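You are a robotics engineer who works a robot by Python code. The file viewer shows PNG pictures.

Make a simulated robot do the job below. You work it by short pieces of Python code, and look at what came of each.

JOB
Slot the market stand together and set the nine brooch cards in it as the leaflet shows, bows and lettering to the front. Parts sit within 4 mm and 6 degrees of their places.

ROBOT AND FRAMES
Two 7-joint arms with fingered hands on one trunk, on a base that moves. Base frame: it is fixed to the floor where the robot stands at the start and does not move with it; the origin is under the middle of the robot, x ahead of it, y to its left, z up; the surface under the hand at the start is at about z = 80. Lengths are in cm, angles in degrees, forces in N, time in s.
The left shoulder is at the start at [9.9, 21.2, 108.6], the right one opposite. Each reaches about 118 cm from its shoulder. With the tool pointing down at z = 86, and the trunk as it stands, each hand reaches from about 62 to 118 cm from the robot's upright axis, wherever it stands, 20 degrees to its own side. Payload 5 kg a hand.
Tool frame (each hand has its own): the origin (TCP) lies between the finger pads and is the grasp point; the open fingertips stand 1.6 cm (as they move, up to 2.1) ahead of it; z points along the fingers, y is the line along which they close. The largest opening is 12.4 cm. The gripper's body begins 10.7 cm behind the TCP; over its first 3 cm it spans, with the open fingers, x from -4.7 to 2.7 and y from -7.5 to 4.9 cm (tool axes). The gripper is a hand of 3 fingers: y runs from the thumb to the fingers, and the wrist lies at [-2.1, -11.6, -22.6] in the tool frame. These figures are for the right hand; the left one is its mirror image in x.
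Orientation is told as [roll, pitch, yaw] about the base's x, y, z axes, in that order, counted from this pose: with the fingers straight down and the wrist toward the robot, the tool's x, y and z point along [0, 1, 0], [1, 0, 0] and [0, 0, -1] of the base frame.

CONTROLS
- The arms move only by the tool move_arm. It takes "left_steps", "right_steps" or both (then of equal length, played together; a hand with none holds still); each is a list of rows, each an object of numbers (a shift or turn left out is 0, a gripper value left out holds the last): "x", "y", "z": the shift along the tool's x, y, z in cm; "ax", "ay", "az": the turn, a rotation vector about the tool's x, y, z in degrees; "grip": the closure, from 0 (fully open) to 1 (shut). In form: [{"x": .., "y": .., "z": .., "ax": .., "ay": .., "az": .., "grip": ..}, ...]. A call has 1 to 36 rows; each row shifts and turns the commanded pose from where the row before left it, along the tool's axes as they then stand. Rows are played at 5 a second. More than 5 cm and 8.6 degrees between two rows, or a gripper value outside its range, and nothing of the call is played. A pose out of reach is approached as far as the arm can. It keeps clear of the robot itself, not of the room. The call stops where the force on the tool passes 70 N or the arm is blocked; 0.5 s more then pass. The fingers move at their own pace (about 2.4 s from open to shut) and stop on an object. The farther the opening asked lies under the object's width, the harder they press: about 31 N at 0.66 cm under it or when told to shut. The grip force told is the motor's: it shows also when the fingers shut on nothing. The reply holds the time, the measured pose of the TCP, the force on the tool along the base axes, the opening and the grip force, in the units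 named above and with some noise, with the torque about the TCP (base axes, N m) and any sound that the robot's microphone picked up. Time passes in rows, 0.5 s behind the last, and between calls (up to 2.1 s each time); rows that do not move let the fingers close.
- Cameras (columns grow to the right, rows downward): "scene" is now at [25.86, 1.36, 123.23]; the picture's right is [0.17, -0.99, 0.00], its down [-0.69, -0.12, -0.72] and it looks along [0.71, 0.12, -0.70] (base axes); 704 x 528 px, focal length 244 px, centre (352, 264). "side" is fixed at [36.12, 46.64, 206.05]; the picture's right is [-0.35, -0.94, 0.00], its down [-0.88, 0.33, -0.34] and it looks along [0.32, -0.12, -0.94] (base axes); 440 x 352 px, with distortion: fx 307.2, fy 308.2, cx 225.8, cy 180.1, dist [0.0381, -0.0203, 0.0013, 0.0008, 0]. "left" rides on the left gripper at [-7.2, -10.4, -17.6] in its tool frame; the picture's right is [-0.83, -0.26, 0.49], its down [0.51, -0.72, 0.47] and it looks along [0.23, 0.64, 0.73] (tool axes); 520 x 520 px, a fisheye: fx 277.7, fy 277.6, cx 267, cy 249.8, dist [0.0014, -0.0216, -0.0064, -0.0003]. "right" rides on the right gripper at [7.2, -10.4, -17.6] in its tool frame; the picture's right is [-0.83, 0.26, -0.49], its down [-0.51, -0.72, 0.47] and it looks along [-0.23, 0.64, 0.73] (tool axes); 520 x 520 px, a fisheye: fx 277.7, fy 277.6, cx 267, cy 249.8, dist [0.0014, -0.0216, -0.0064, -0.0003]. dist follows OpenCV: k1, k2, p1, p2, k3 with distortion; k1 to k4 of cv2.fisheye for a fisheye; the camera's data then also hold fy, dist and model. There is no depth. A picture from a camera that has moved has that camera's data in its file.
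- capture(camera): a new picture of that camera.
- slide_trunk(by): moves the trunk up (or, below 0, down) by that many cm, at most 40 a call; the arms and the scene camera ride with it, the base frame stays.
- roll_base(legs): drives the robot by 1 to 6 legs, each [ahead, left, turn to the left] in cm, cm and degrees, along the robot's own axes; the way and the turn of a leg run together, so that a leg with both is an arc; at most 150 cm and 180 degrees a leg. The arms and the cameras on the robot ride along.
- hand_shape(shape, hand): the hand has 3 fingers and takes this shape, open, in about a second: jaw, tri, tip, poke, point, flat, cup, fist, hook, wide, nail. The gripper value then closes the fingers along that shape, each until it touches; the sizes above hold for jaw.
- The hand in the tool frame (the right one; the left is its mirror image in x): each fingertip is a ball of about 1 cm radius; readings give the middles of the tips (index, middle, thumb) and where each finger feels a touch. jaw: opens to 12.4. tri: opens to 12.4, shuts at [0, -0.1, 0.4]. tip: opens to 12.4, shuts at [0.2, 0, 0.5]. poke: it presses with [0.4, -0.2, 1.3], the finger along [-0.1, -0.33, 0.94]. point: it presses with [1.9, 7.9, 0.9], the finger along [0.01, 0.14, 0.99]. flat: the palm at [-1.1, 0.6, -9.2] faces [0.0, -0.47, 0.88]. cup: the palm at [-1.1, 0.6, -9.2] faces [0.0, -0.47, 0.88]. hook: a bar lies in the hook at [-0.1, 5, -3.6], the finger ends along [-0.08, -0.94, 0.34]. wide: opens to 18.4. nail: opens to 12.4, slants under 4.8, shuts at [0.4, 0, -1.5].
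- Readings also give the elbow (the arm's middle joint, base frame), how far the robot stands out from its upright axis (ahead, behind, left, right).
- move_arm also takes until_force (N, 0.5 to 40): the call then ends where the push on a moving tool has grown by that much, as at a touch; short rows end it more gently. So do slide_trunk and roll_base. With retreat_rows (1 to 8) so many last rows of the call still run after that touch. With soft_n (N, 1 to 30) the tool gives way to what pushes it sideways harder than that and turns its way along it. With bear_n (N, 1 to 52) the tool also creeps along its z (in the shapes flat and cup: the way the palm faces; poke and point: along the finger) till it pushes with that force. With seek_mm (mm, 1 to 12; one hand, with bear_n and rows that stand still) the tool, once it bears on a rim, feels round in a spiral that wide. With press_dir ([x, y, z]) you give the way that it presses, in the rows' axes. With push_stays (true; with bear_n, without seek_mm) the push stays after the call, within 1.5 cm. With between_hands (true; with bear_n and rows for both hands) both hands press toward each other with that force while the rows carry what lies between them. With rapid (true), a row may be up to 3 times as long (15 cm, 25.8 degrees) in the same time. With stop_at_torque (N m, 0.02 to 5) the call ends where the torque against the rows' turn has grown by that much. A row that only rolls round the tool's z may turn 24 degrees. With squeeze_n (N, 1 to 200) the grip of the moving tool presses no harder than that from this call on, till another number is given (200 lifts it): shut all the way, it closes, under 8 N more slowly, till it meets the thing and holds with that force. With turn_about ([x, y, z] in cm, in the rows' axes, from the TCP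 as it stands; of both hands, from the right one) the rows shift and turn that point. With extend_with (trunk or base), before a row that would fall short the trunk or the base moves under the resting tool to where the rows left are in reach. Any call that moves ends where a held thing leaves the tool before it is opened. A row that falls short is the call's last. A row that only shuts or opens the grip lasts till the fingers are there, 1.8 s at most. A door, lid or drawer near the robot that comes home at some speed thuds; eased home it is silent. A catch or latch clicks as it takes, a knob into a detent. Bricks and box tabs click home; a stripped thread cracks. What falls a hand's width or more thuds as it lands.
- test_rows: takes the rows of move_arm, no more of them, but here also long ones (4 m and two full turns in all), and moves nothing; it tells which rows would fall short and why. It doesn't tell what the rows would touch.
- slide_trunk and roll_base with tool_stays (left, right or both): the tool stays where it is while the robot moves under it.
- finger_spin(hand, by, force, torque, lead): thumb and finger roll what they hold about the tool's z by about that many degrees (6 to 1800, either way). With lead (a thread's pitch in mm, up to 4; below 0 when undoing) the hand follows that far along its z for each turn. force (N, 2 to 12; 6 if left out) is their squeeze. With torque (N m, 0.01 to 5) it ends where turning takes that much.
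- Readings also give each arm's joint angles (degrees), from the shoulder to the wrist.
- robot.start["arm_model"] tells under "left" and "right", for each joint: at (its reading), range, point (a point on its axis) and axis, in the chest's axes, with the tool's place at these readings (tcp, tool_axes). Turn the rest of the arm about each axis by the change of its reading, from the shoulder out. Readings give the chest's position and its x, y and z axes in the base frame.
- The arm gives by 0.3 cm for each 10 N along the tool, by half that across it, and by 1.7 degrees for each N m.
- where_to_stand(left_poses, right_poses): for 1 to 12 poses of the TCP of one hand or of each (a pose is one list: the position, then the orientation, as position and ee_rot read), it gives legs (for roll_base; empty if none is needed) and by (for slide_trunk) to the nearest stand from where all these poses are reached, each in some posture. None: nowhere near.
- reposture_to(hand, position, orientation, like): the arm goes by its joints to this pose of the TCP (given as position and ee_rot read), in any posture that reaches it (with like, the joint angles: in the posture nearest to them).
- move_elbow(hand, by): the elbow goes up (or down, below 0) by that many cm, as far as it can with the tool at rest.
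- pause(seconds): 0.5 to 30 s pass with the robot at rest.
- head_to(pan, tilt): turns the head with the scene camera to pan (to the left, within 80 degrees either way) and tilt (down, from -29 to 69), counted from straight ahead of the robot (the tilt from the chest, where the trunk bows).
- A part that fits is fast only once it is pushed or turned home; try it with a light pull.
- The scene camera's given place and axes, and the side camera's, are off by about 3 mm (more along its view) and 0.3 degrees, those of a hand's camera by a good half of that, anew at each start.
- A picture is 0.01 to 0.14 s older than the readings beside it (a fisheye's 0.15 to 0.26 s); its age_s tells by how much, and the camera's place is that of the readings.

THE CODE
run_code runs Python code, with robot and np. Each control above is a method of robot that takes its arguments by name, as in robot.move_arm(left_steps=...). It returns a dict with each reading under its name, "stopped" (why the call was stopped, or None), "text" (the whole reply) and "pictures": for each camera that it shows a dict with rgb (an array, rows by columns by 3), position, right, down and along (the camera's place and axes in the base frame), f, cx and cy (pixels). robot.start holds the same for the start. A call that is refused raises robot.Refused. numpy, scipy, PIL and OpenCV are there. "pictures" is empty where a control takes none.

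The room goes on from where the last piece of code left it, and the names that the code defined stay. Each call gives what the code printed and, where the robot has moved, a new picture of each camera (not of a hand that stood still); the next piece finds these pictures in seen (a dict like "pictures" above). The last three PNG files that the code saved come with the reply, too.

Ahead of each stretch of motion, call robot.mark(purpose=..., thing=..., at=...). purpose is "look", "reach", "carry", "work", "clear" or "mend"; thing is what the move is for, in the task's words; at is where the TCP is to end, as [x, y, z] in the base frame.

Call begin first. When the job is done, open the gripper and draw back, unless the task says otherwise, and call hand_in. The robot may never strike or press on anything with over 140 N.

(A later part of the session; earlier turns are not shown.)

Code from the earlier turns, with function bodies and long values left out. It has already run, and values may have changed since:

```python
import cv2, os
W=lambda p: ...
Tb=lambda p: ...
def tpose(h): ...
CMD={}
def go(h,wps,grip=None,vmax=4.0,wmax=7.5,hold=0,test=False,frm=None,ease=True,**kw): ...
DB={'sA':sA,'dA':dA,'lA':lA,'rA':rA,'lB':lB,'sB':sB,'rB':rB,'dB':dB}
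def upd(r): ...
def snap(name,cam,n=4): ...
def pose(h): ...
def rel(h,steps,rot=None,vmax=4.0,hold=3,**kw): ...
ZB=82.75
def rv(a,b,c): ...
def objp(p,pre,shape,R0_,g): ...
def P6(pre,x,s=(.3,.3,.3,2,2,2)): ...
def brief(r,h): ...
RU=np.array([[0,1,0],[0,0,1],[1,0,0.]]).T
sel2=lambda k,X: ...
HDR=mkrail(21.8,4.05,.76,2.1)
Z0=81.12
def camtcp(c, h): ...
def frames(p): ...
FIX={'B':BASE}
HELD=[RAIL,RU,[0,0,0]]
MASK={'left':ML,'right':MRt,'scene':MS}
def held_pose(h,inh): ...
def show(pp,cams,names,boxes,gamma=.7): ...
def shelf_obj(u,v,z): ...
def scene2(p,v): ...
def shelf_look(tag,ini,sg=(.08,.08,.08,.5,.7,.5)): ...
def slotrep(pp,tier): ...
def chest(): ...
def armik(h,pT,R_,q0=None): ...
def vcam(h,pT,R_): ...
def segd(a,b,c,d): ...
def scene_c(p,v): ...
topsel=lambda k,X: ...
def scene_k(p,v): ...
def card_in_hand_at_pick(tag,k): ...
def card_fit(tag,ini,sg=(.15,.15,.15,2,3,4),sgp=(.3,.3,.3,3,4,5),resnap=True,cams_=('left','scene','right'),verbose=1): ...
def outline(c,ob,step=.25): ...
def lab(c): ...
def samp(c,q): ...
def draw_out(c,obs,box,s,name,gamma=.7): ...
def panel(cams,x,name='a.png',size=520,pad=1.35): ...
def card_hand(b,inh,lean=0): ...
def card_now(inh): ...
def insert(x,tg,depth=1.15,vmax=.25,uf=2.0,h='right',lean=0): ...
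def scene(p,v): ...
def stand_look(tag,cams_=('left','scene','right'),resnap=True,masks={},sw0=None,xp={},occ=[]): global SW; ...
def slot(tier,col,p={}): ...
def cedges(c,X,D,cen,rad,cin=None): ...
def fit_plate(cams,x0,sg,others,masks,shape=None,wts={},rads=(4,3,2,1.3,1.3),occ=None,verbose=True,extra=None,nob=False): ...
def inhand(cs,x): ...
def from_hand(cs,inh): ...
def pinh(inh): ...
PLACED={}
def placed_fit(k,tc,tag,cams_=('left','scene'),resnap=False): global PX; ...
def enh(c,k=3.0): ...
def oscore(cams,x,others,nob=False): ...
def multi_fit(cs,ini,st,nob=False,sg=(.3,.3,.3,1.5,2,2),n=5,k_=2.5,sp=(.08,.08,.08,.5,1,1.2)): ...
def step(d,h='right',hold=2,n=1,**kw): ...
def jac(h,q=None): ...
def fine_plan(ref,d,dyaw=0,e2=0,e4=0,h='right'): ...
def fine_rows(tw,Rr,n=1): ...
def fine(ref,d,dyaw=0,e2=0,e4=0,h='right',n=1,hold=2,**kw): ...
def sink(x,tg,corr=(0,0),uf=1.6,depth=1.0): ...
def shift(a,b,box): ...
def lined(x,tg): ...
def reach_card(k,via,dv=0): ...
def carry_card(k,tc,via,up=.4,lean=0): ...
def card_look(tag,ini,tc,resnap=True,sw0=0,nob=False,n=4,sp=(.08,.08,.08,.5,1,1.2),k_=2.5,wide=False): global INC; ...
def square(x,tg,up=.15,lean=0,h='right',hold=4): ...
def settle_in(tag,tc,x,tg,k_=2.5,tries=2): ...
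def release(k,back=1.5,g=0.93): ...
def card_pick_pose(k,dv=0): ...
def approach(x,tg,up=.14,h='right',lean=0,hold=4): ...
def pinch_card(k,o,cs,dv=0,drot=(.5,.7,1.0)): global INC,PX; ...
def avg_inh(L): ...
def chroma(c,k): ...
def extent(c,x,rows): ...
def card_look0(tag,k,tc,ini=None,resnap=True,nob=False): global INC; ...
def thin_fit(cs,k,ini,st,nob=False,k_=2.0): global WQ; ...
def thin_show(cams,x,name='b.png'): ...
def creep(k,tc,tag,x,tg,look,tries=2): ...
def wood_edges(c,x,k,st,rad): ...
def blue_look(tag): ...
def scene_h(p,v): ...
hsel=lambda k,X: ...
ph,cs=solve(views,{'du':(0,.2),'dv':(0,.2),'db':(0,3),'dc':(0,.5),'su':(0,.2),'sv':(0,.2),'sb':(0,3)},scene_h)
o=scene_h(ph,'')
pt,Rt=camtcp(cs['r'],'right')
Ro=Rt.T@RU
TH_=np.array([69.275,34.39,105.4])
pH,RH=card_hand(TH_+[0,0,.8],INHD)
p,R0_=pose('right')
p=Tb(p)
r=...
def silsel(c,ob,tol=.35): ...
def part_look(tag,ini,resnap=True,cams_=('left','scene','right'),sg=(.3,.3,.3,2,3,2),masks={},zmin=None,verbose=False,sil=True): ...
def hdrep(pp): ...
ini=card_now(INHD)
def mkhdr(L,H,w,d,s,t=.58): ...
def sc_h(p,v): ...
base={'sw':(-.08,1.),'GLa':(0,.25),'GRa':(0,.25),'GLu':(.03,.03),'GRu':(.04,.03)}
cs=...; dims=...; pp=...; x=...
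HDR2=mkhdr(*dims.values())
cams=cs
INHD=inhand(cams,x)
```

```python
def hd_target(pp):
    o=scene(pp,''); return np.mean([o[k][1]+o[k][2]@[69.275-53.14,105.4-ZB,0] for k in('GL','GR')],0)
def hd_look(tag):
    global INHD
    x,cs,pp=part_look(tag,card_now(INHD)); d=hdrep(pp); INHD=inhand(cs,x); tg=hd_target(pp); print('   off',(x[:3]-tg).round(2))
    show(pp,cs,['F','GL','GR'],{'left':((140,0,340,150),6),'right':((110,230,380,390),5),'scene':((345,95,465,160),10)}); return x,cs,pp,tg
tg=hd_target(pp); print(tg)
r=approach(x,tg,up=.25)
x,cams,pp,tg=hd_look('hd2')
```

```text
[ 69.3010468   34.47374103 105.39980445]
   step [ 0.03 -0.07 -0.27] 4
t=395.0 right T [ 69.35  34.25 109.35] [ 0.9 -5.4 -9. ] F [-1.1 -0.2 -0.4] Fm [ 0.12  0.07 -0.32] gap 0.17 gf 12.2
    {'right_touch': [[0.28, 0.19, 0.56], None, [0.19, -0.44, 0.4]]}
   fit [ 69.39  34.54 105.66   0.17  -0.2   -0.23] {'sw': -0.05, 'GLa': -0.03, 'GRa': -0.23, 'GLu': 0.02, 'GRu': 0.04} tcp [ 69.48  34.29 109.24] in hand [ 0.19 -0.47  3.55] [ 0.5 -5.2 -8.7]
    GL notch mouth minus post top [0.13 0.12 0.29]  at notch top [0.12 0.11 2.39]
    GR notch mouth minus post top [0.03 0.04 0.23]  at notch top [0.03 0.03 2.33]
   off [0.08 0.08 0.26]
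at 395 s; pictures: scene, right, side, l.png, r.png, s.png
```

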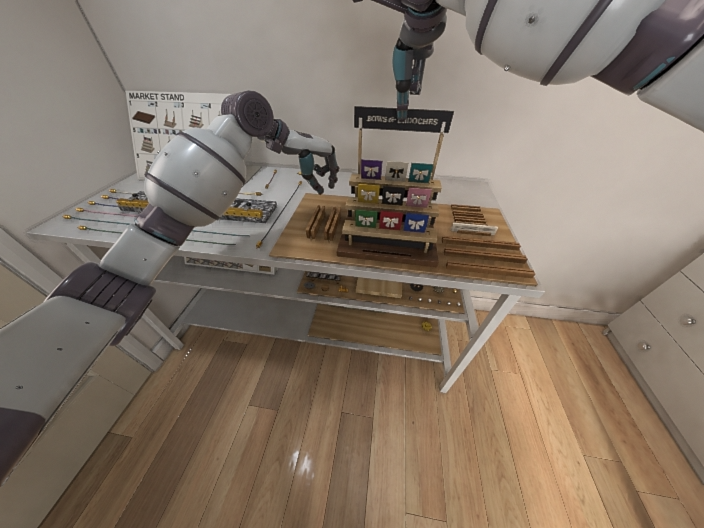

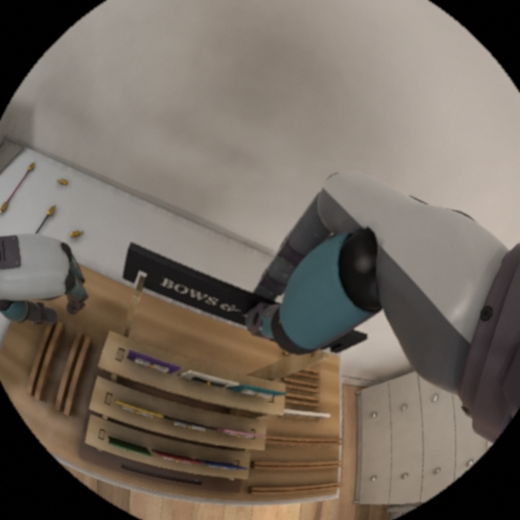

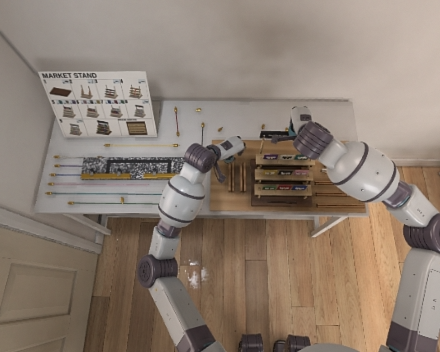

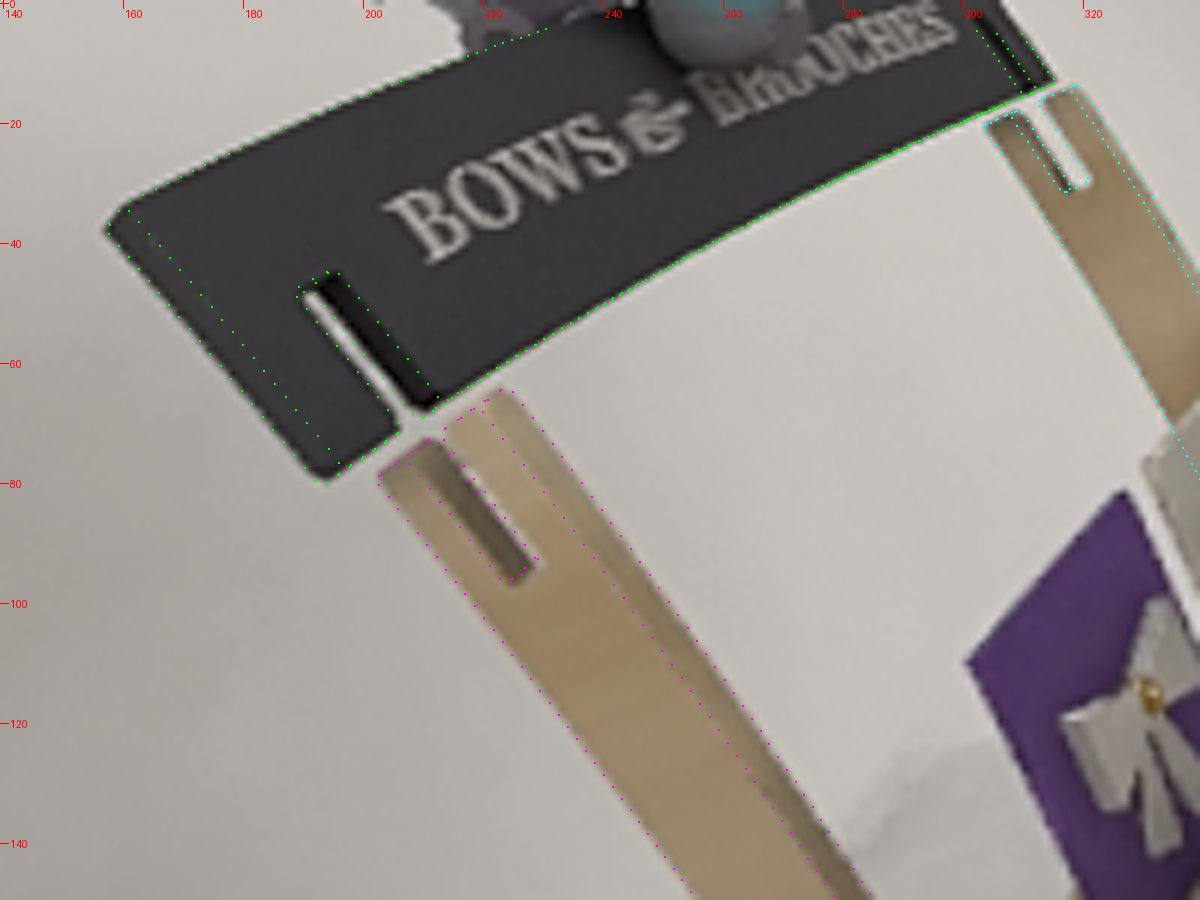

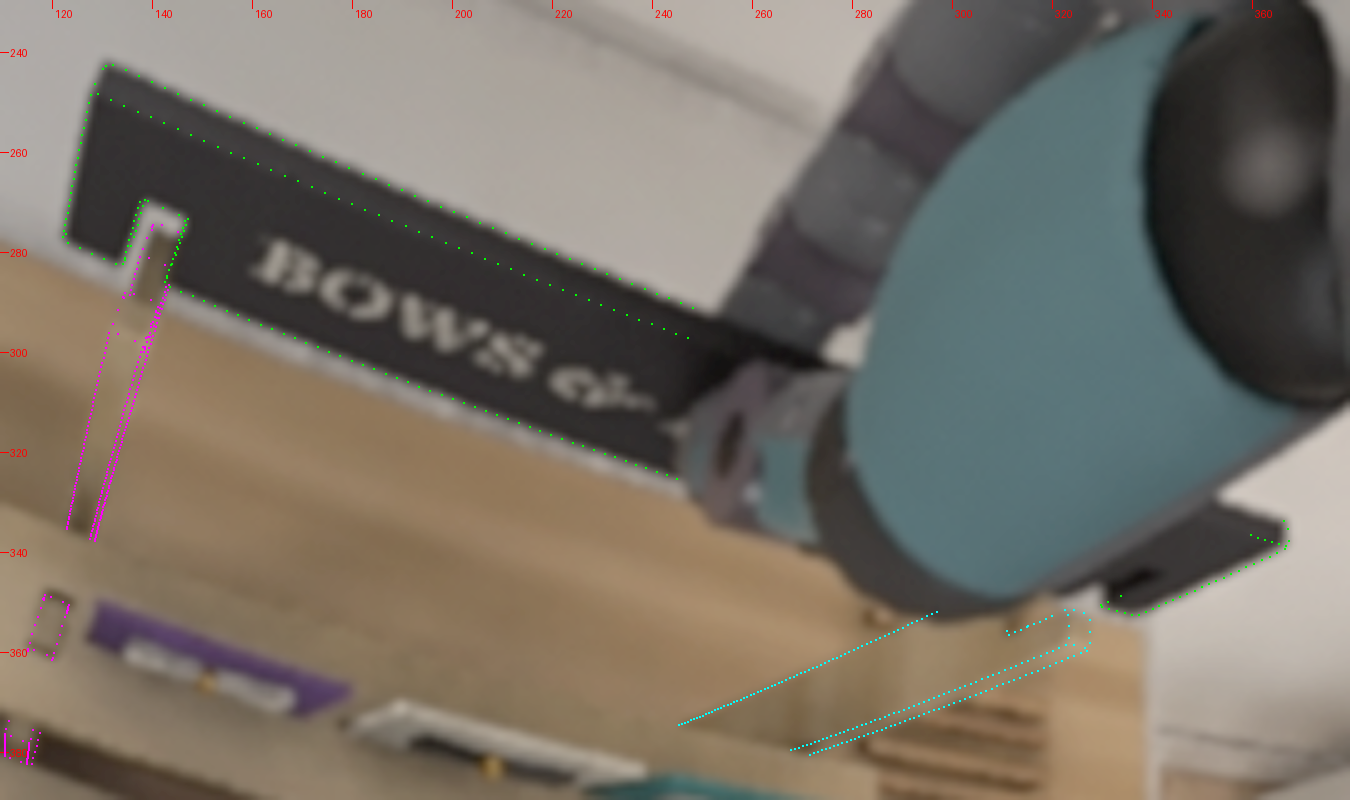

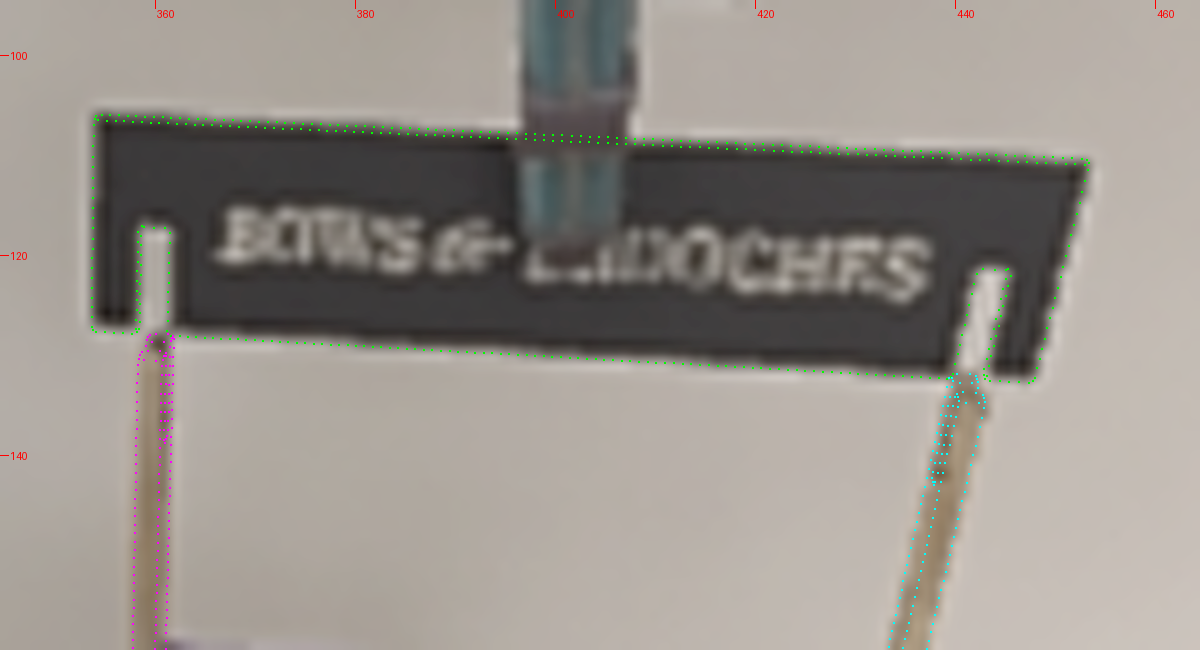

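```python
r=rel('right',[[-0.07,-0.07,-0.15],[-0.07,-0.07,-2.1]],vmax=0.22,hold=4,until_force=1.8,ease=False)
x,cams,pp,tg=hd_look('hd3')
```

```text
t=398.0 right T [ 69.27  34.2  107.35] [ 0.9 -5.4 -9. ] F [-0.4  0.3 -0.4] Fm [-0.02 -0.38 -0.38] gap 0.17 gf 12.4
    {'right_touch': [[0.3, 0.19, 0.49], None, [0.21, -0.41, 0.35]]}
   fit [ 69.3   34.53 103.62   0.01   0.11  -1.46] {'sw': -0.16, 'GLa': -0.09, 'GRa': -0.26, 'GLu': 0.01, 'GRu': 0.05} tcp [ 69.37  34.25 107.25] in hand [ 0.21 -0.46  3.61] [ 0.8 -5.6 -7.6]
    GL notch mouth minus post top [ 0.26  0.03 -1.78]  at notch top [0.26 0.03 0.32]
    GR notch mouth minus post top [-0.26 -0.03 -1.78]  at notch top [-0.26 -0.03  0.31]
   off [-0.    0.   -1.78]
at 398 s; pictures: scene, right, side, l.png, r.png, s.png
```

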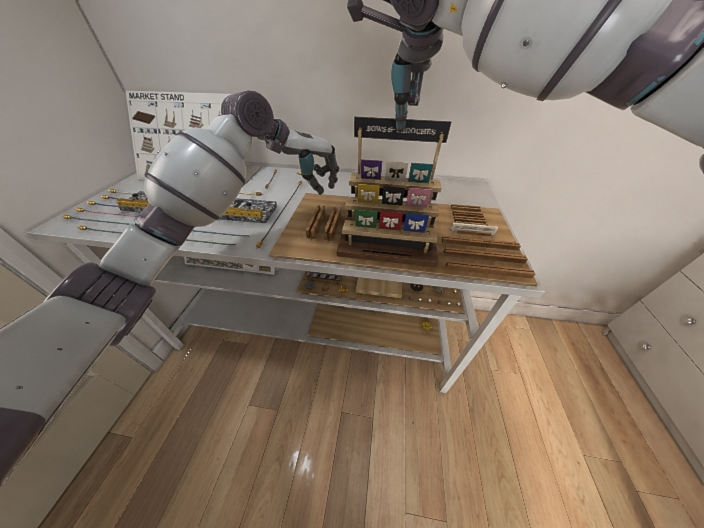

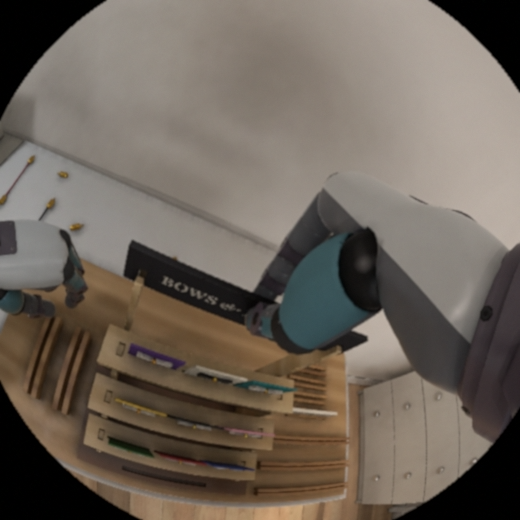

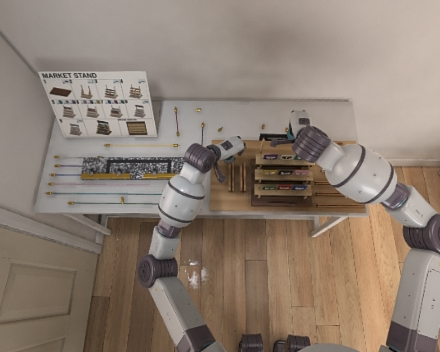

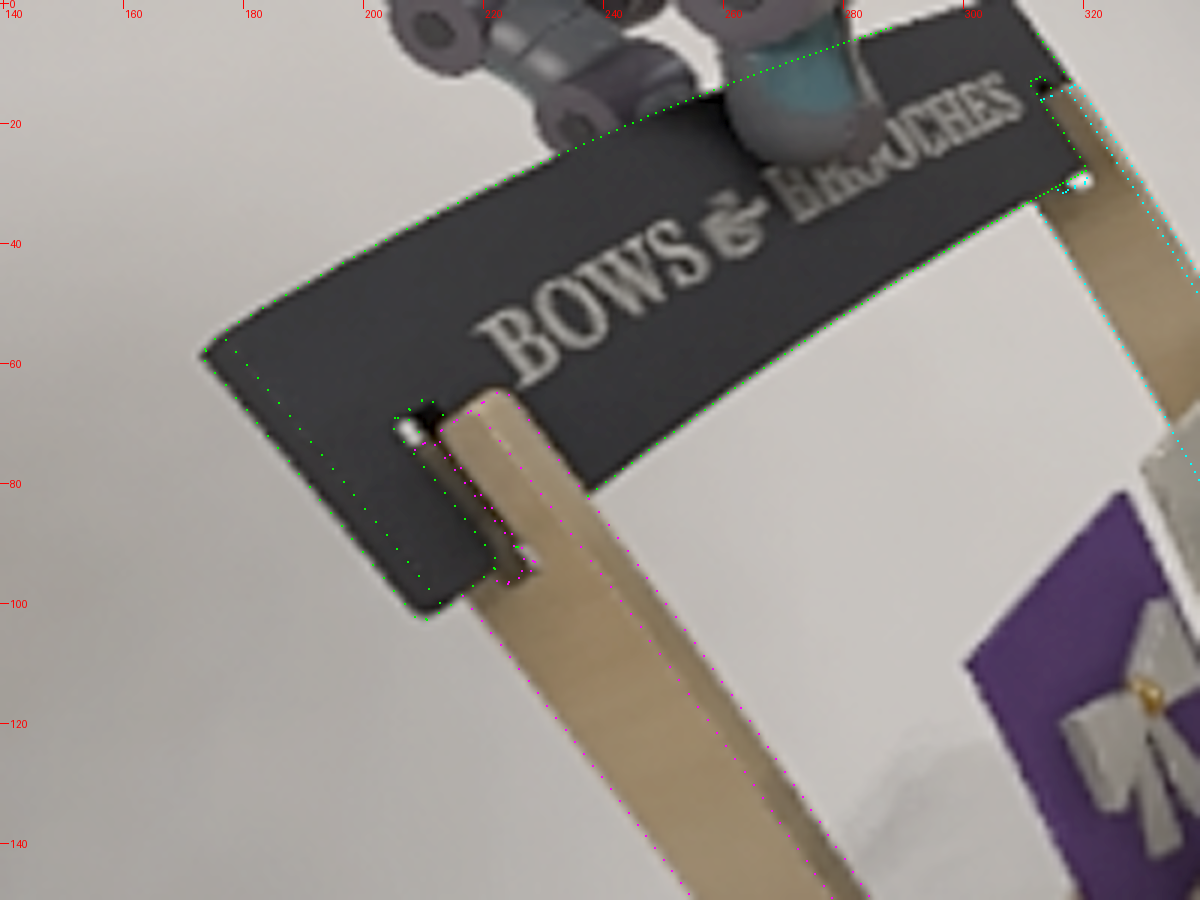

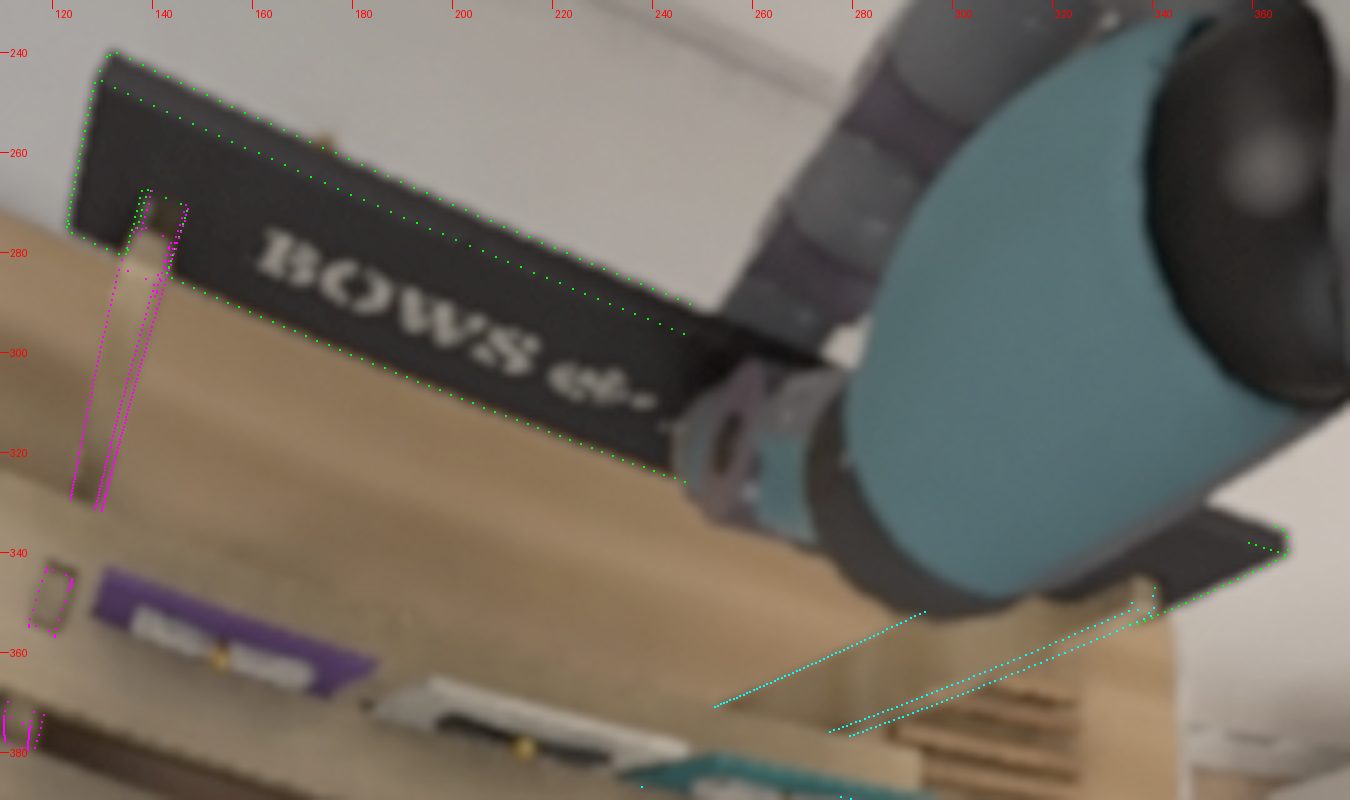

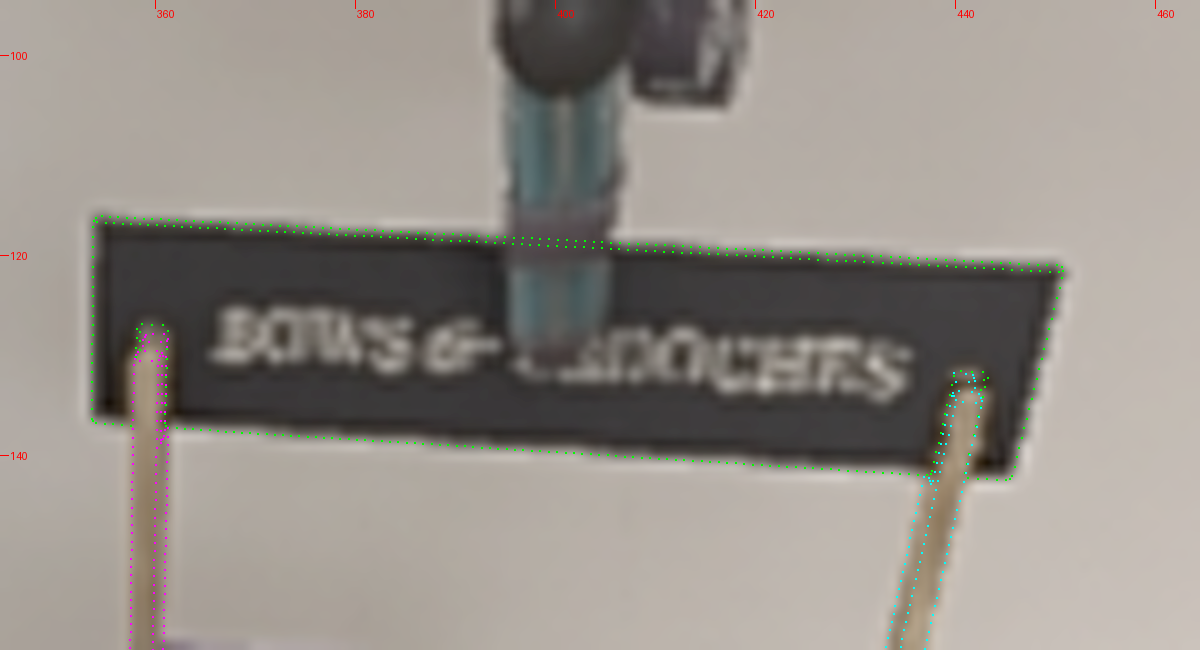

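```python
print(x,tg)
print(CMD['right'])
print(tpose('right') if True else '')
```

```text
[ 69.30078178  34.5271058  103.61511613   0.00584206   0.10884897  -1.45964596] [ 69.30255314  34.52669042 105.39957498]
(array([ 76.99117951,   6.2735912 , 107.24644854]), array([[ 0.50795553,  0.85672023,  0.08950764],
       [ 0.86123455, -0.50704947, -0.03429112],
       [ 0.01600691,  0.09450544, -0.99539565]]))
(array([ 69.27,  34.2 , 107.35]), array([ 0.9, -5.4, -9. ]))
at 398 s; pictures: none, as the robot has not moved
```

```python
robot.mark(purpose='carry',thing='header',at=list(W([69.27,34.2,104.85])))
square(x,tg,up=-1.95)
x,cams,pp,tg=hd_look('hd4')
```

```text
step [ 0.   -0.   -0.17] 5
t=399.9 right T [ 69.2   34.24 107.02] [ 1.  -5.4 -7.8] F [ 0.6  0.9 -0.7] Fm [-0.03 -0.19 -0.43] gap 0.17 gf 12.0
    {'right_touch': [[0.28, 0.13, 0.53], None, [0.23, -0.39, 0.42]]}
   fit [ 69.21  34.53 103.44  -0.06   0.25  -0.68] {'sw': -0.1, 'GLa': -0.06, 'GRa': -0.32, 'GLu': 0.01, 'GRu': 0.04} tcp [ 69.29  34.26 107.07] in hand [ 0.21 -0.46  3.61] [ 0.8 -5.7 -7.1]
    GL notch mouth minus post top [ 0.03  0.07 -1.97]  at notch top [0.04 0.07 0.13]
    GR notch mouth minus post top [-0.23 -0.03 -1.95]  at notch top [-0.22 -0.03  0.15]
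   off [-0.1   0.02 -1.96]
at 400 s; pictures: scene, side, l.png, r.png, s.png
```

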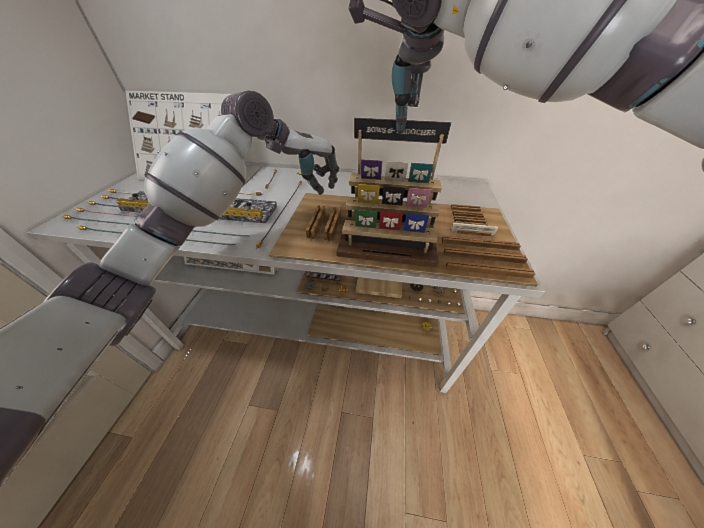

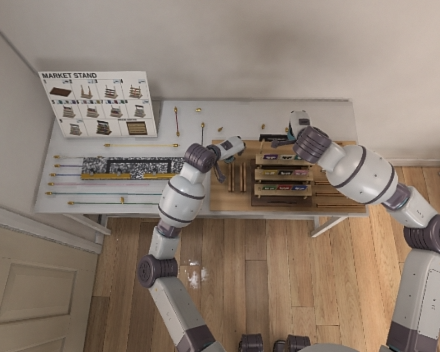

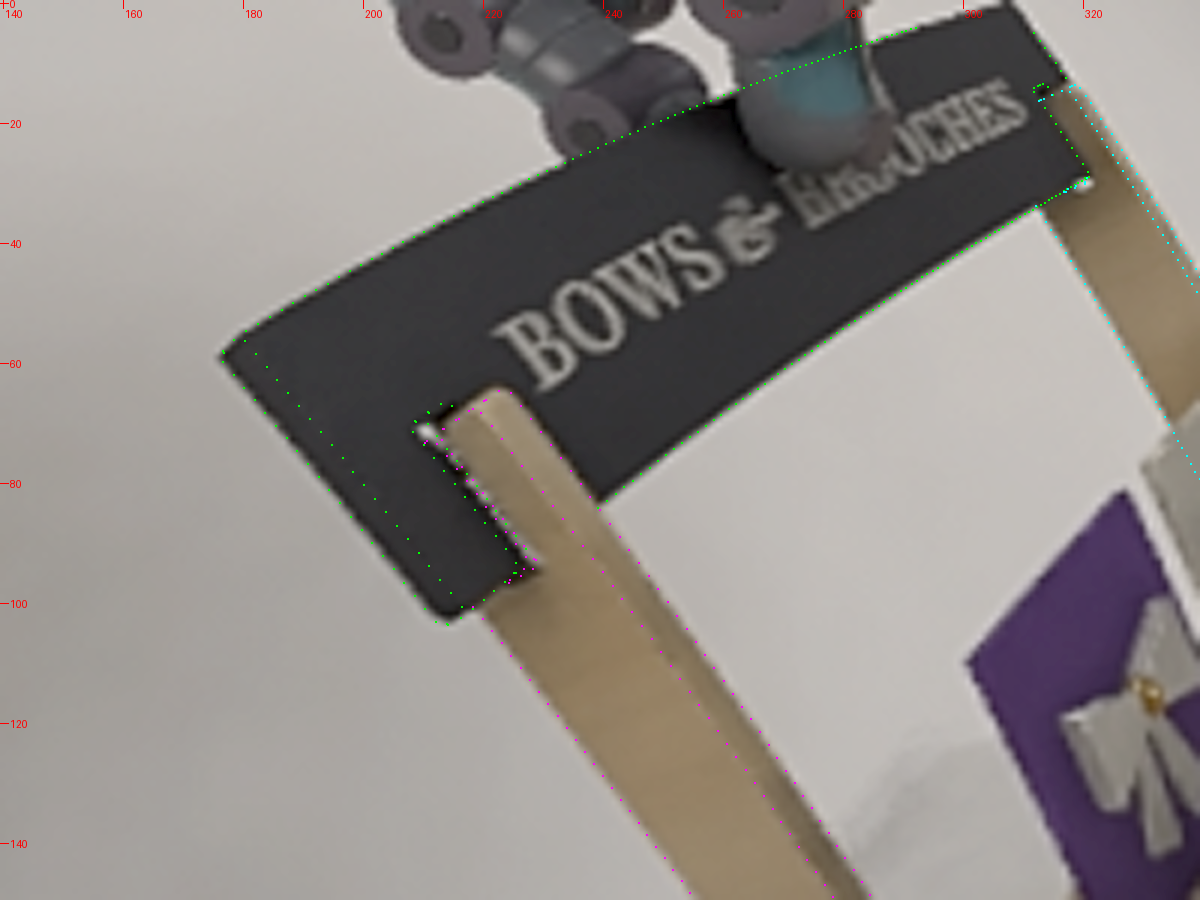

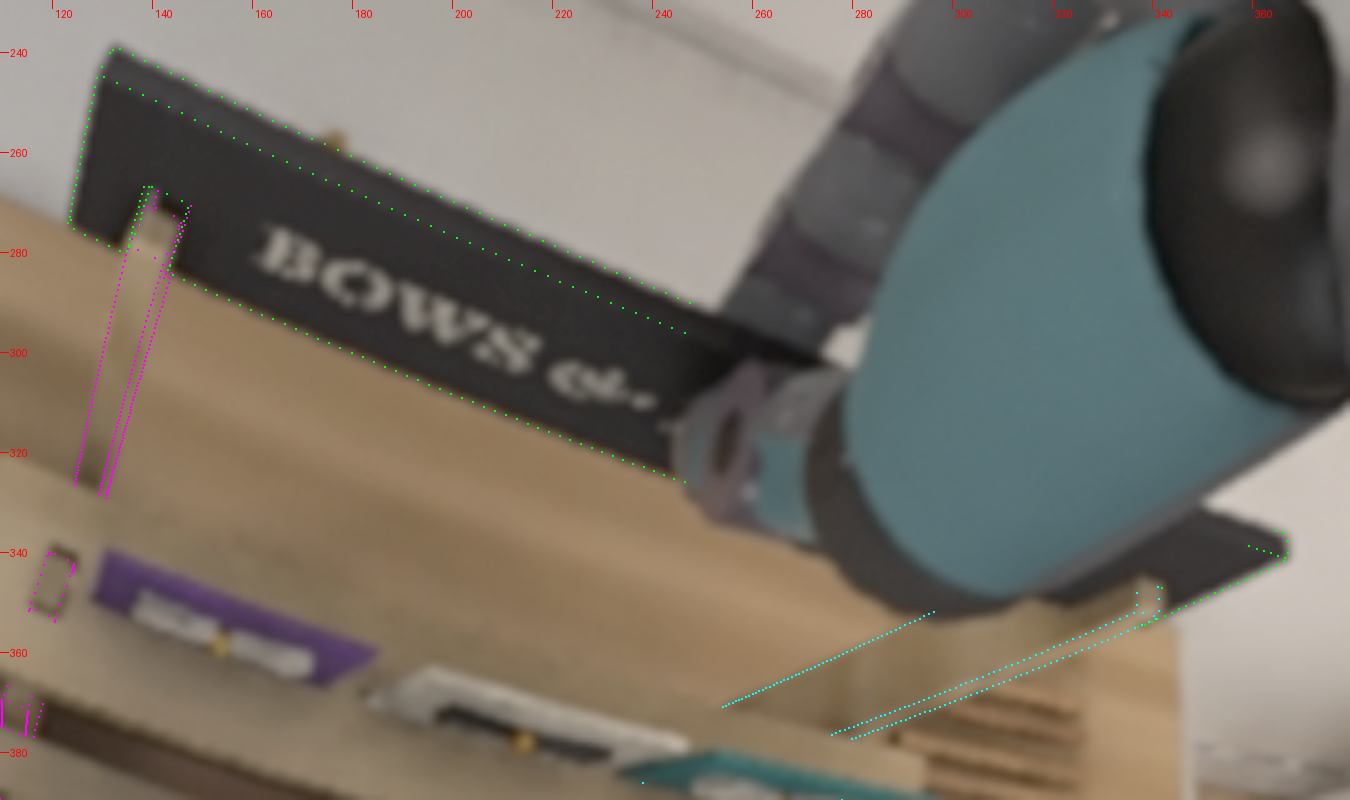

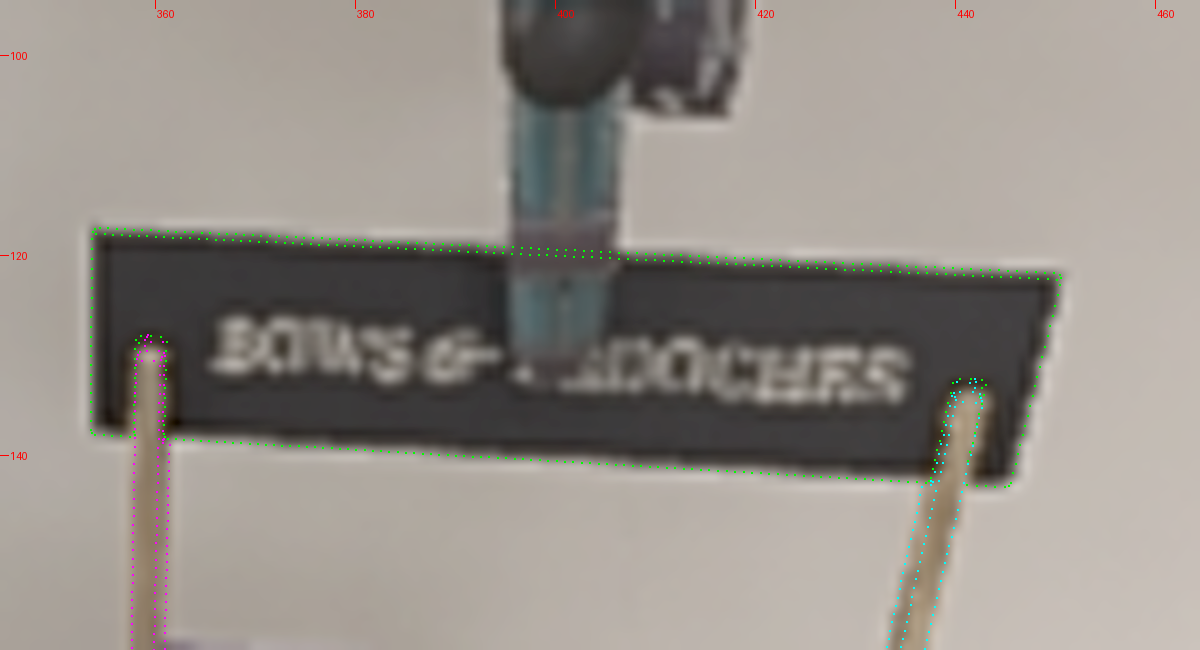

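```python
x2=x.copy(); x2[5]=-0.8; x2[3]=0; x2[4]=0
square(x2,tg,up=-1.90)
x,cams,pp,tg=hd_look('hd5')
```

```text
step [ 0.1  -0.02  0.06] 4
t=401.6 right T [ 69.33  34.26 107.21] [ 0.9 -5.4 -6.8] F [ 0.3 -0.4 -0.7] Fm [-0.   -0.15 -0.51] gap 0.17 gf 11.7
    {'right_touch': [[0.27, 0.22, 0.55], None, [0.21, -0.41, 0.36]]}
   fit [ 69.31  34.55 103.52   0.21   0.32  -0.14] {'sw': -0.18, 'GLa': -0.06, 'GRa': -0.23, 'GLu': 0.01, 'GRu': 0.05} tcp [ 69.39  34.26 107.16] in hand [ 0.23 -0.46  3.62] [ 0.6 -5.8 -6.7]
    GL notch mouth minus post top [ 0.04  0.06 -1.85]  at notch top [0.05 0.06 0.25]
    GR notch mouth minus post top [-0.04 -0.   -1.92]  at notch top [-0.03 -0.01  0.18]
   off [ 0.    0.03 -1.88]
at 402 s; pictures: scene, side, l.png, r.png, s.png
```

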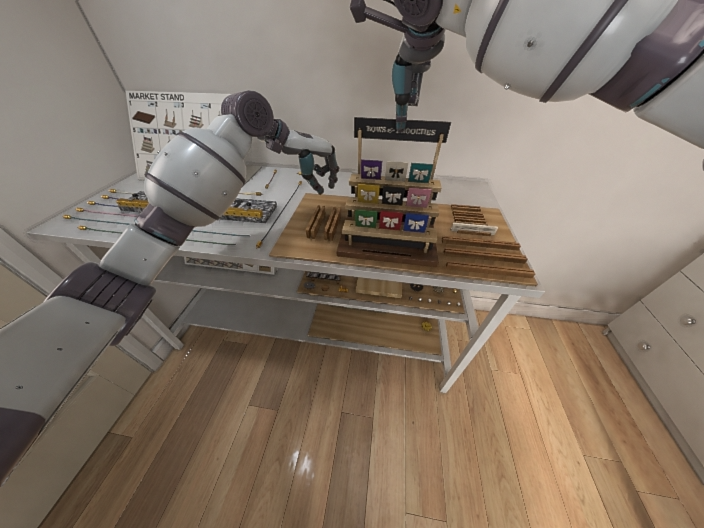

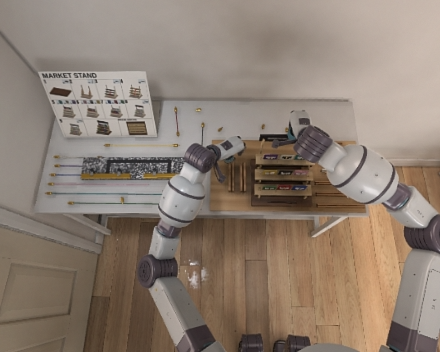

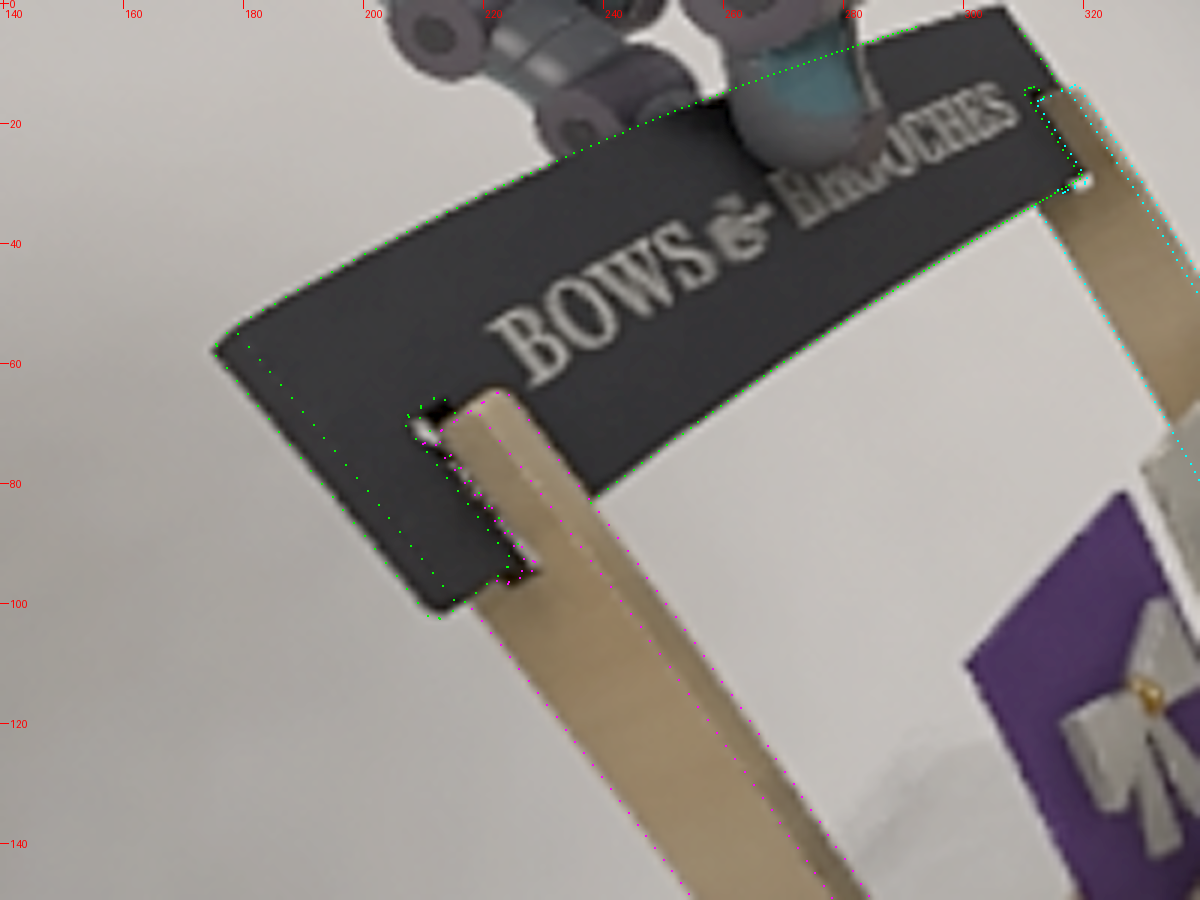

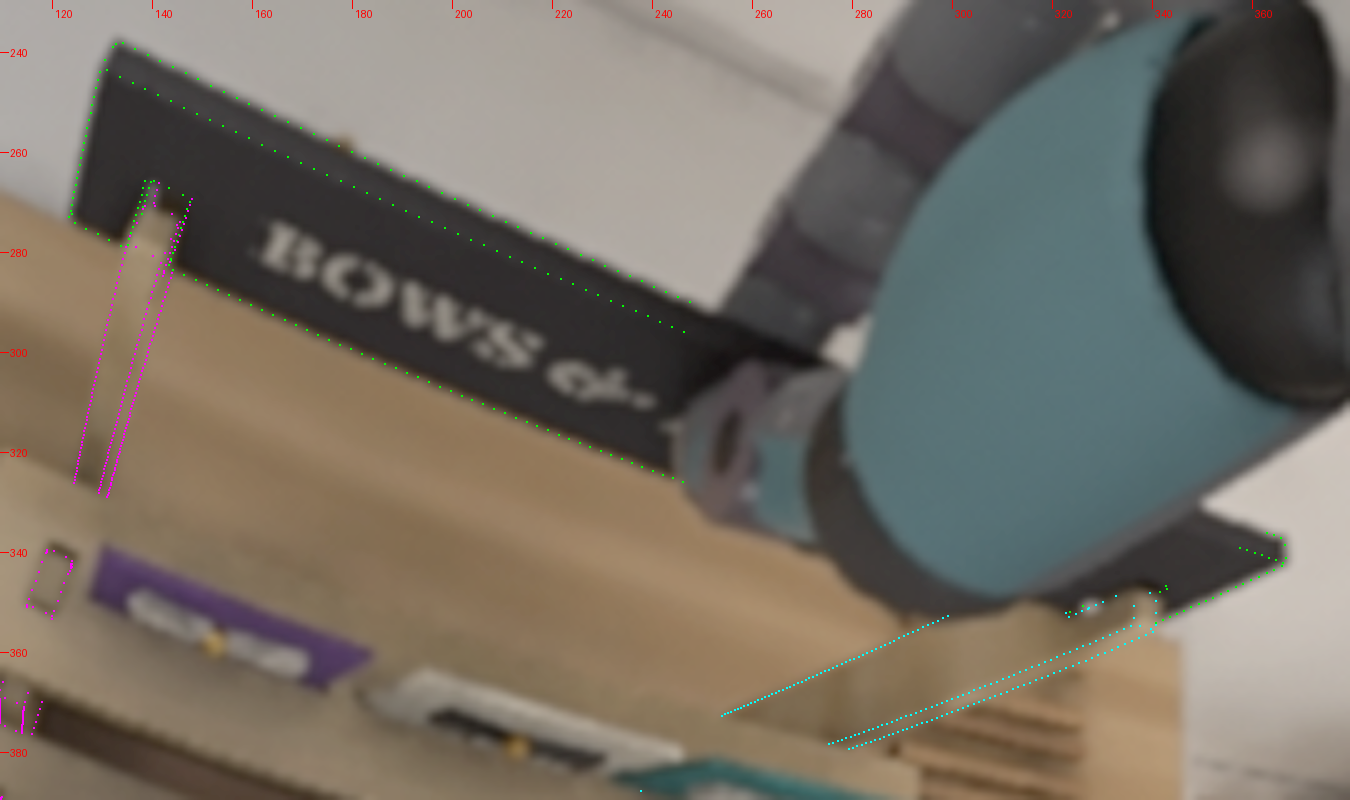

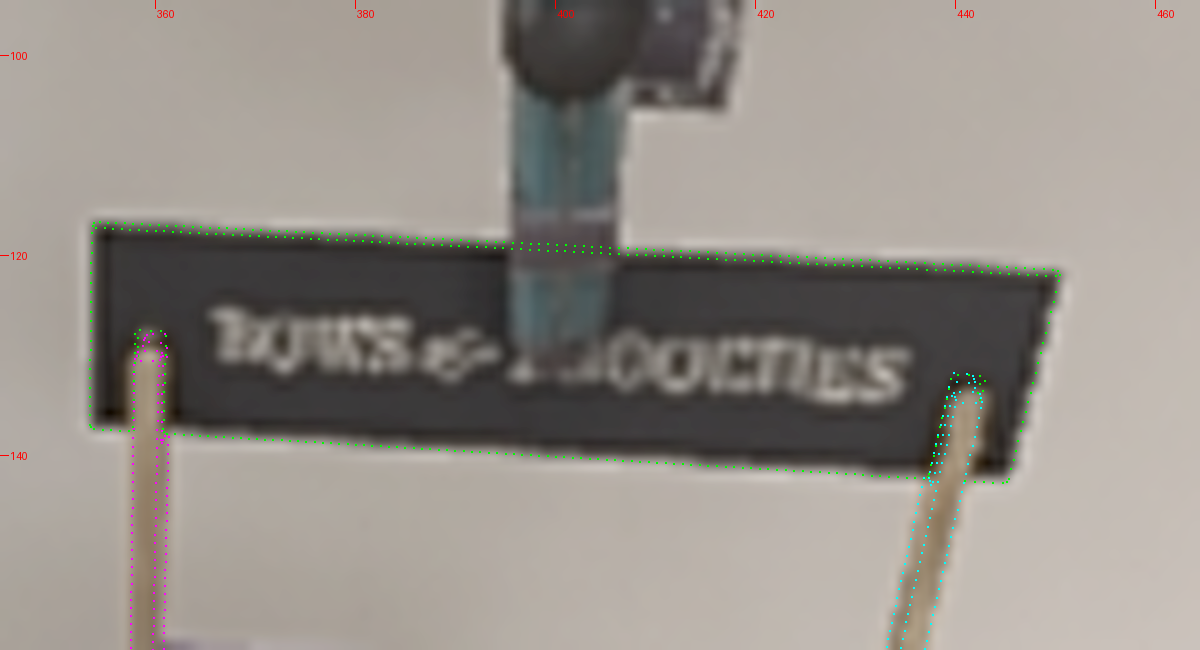

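```python
rel('right',[[0,0,-2.6]],vmax=0.22,until_force=1.8,ease=False,hold=2)
x,cams,pp,tg=hd_look('hd6')
```

```text
t=403.3 right T [ 69.39  34.15 106.4 ] [ 0.9 -5.4 -6.7] F [-1.1 -0.2 -0.5] gap 0.15 gf 12.1 STOP stopped in row 6 (right hand): the force on the tool changed by as much as was asked; the commanded pose now l
    {'right_touch': [[0.26, 0.26, 0.5], None, [0.29, -0.3, 0.44]]}
   fit [ 69.29  34.54 102.67  -0.03   0.56   0.07] {'sw': -0.16, 'GLa': -0.06, 'GRa': -0.2, 'GLu': 0.02, 'GRu': 0.06} tcp [ 69.4   34.26 106.32] in hand [ 0.21 -0.49  3.63] [ 0.9 -6.  -6.9]
    GL notch mouth minus post top [-0.01  0.06 -2.73]  at notch top [ 0.01  0.06 -0.63]
    GR notch mouth minus post top [-0.03  0.   -2.72]  at notch top [-0.01  0.   -0.62]
   off [-0.02  0.03 -2.73]
at 403 s; pictures: scene, right, side, l.png, r.png, s.png
```

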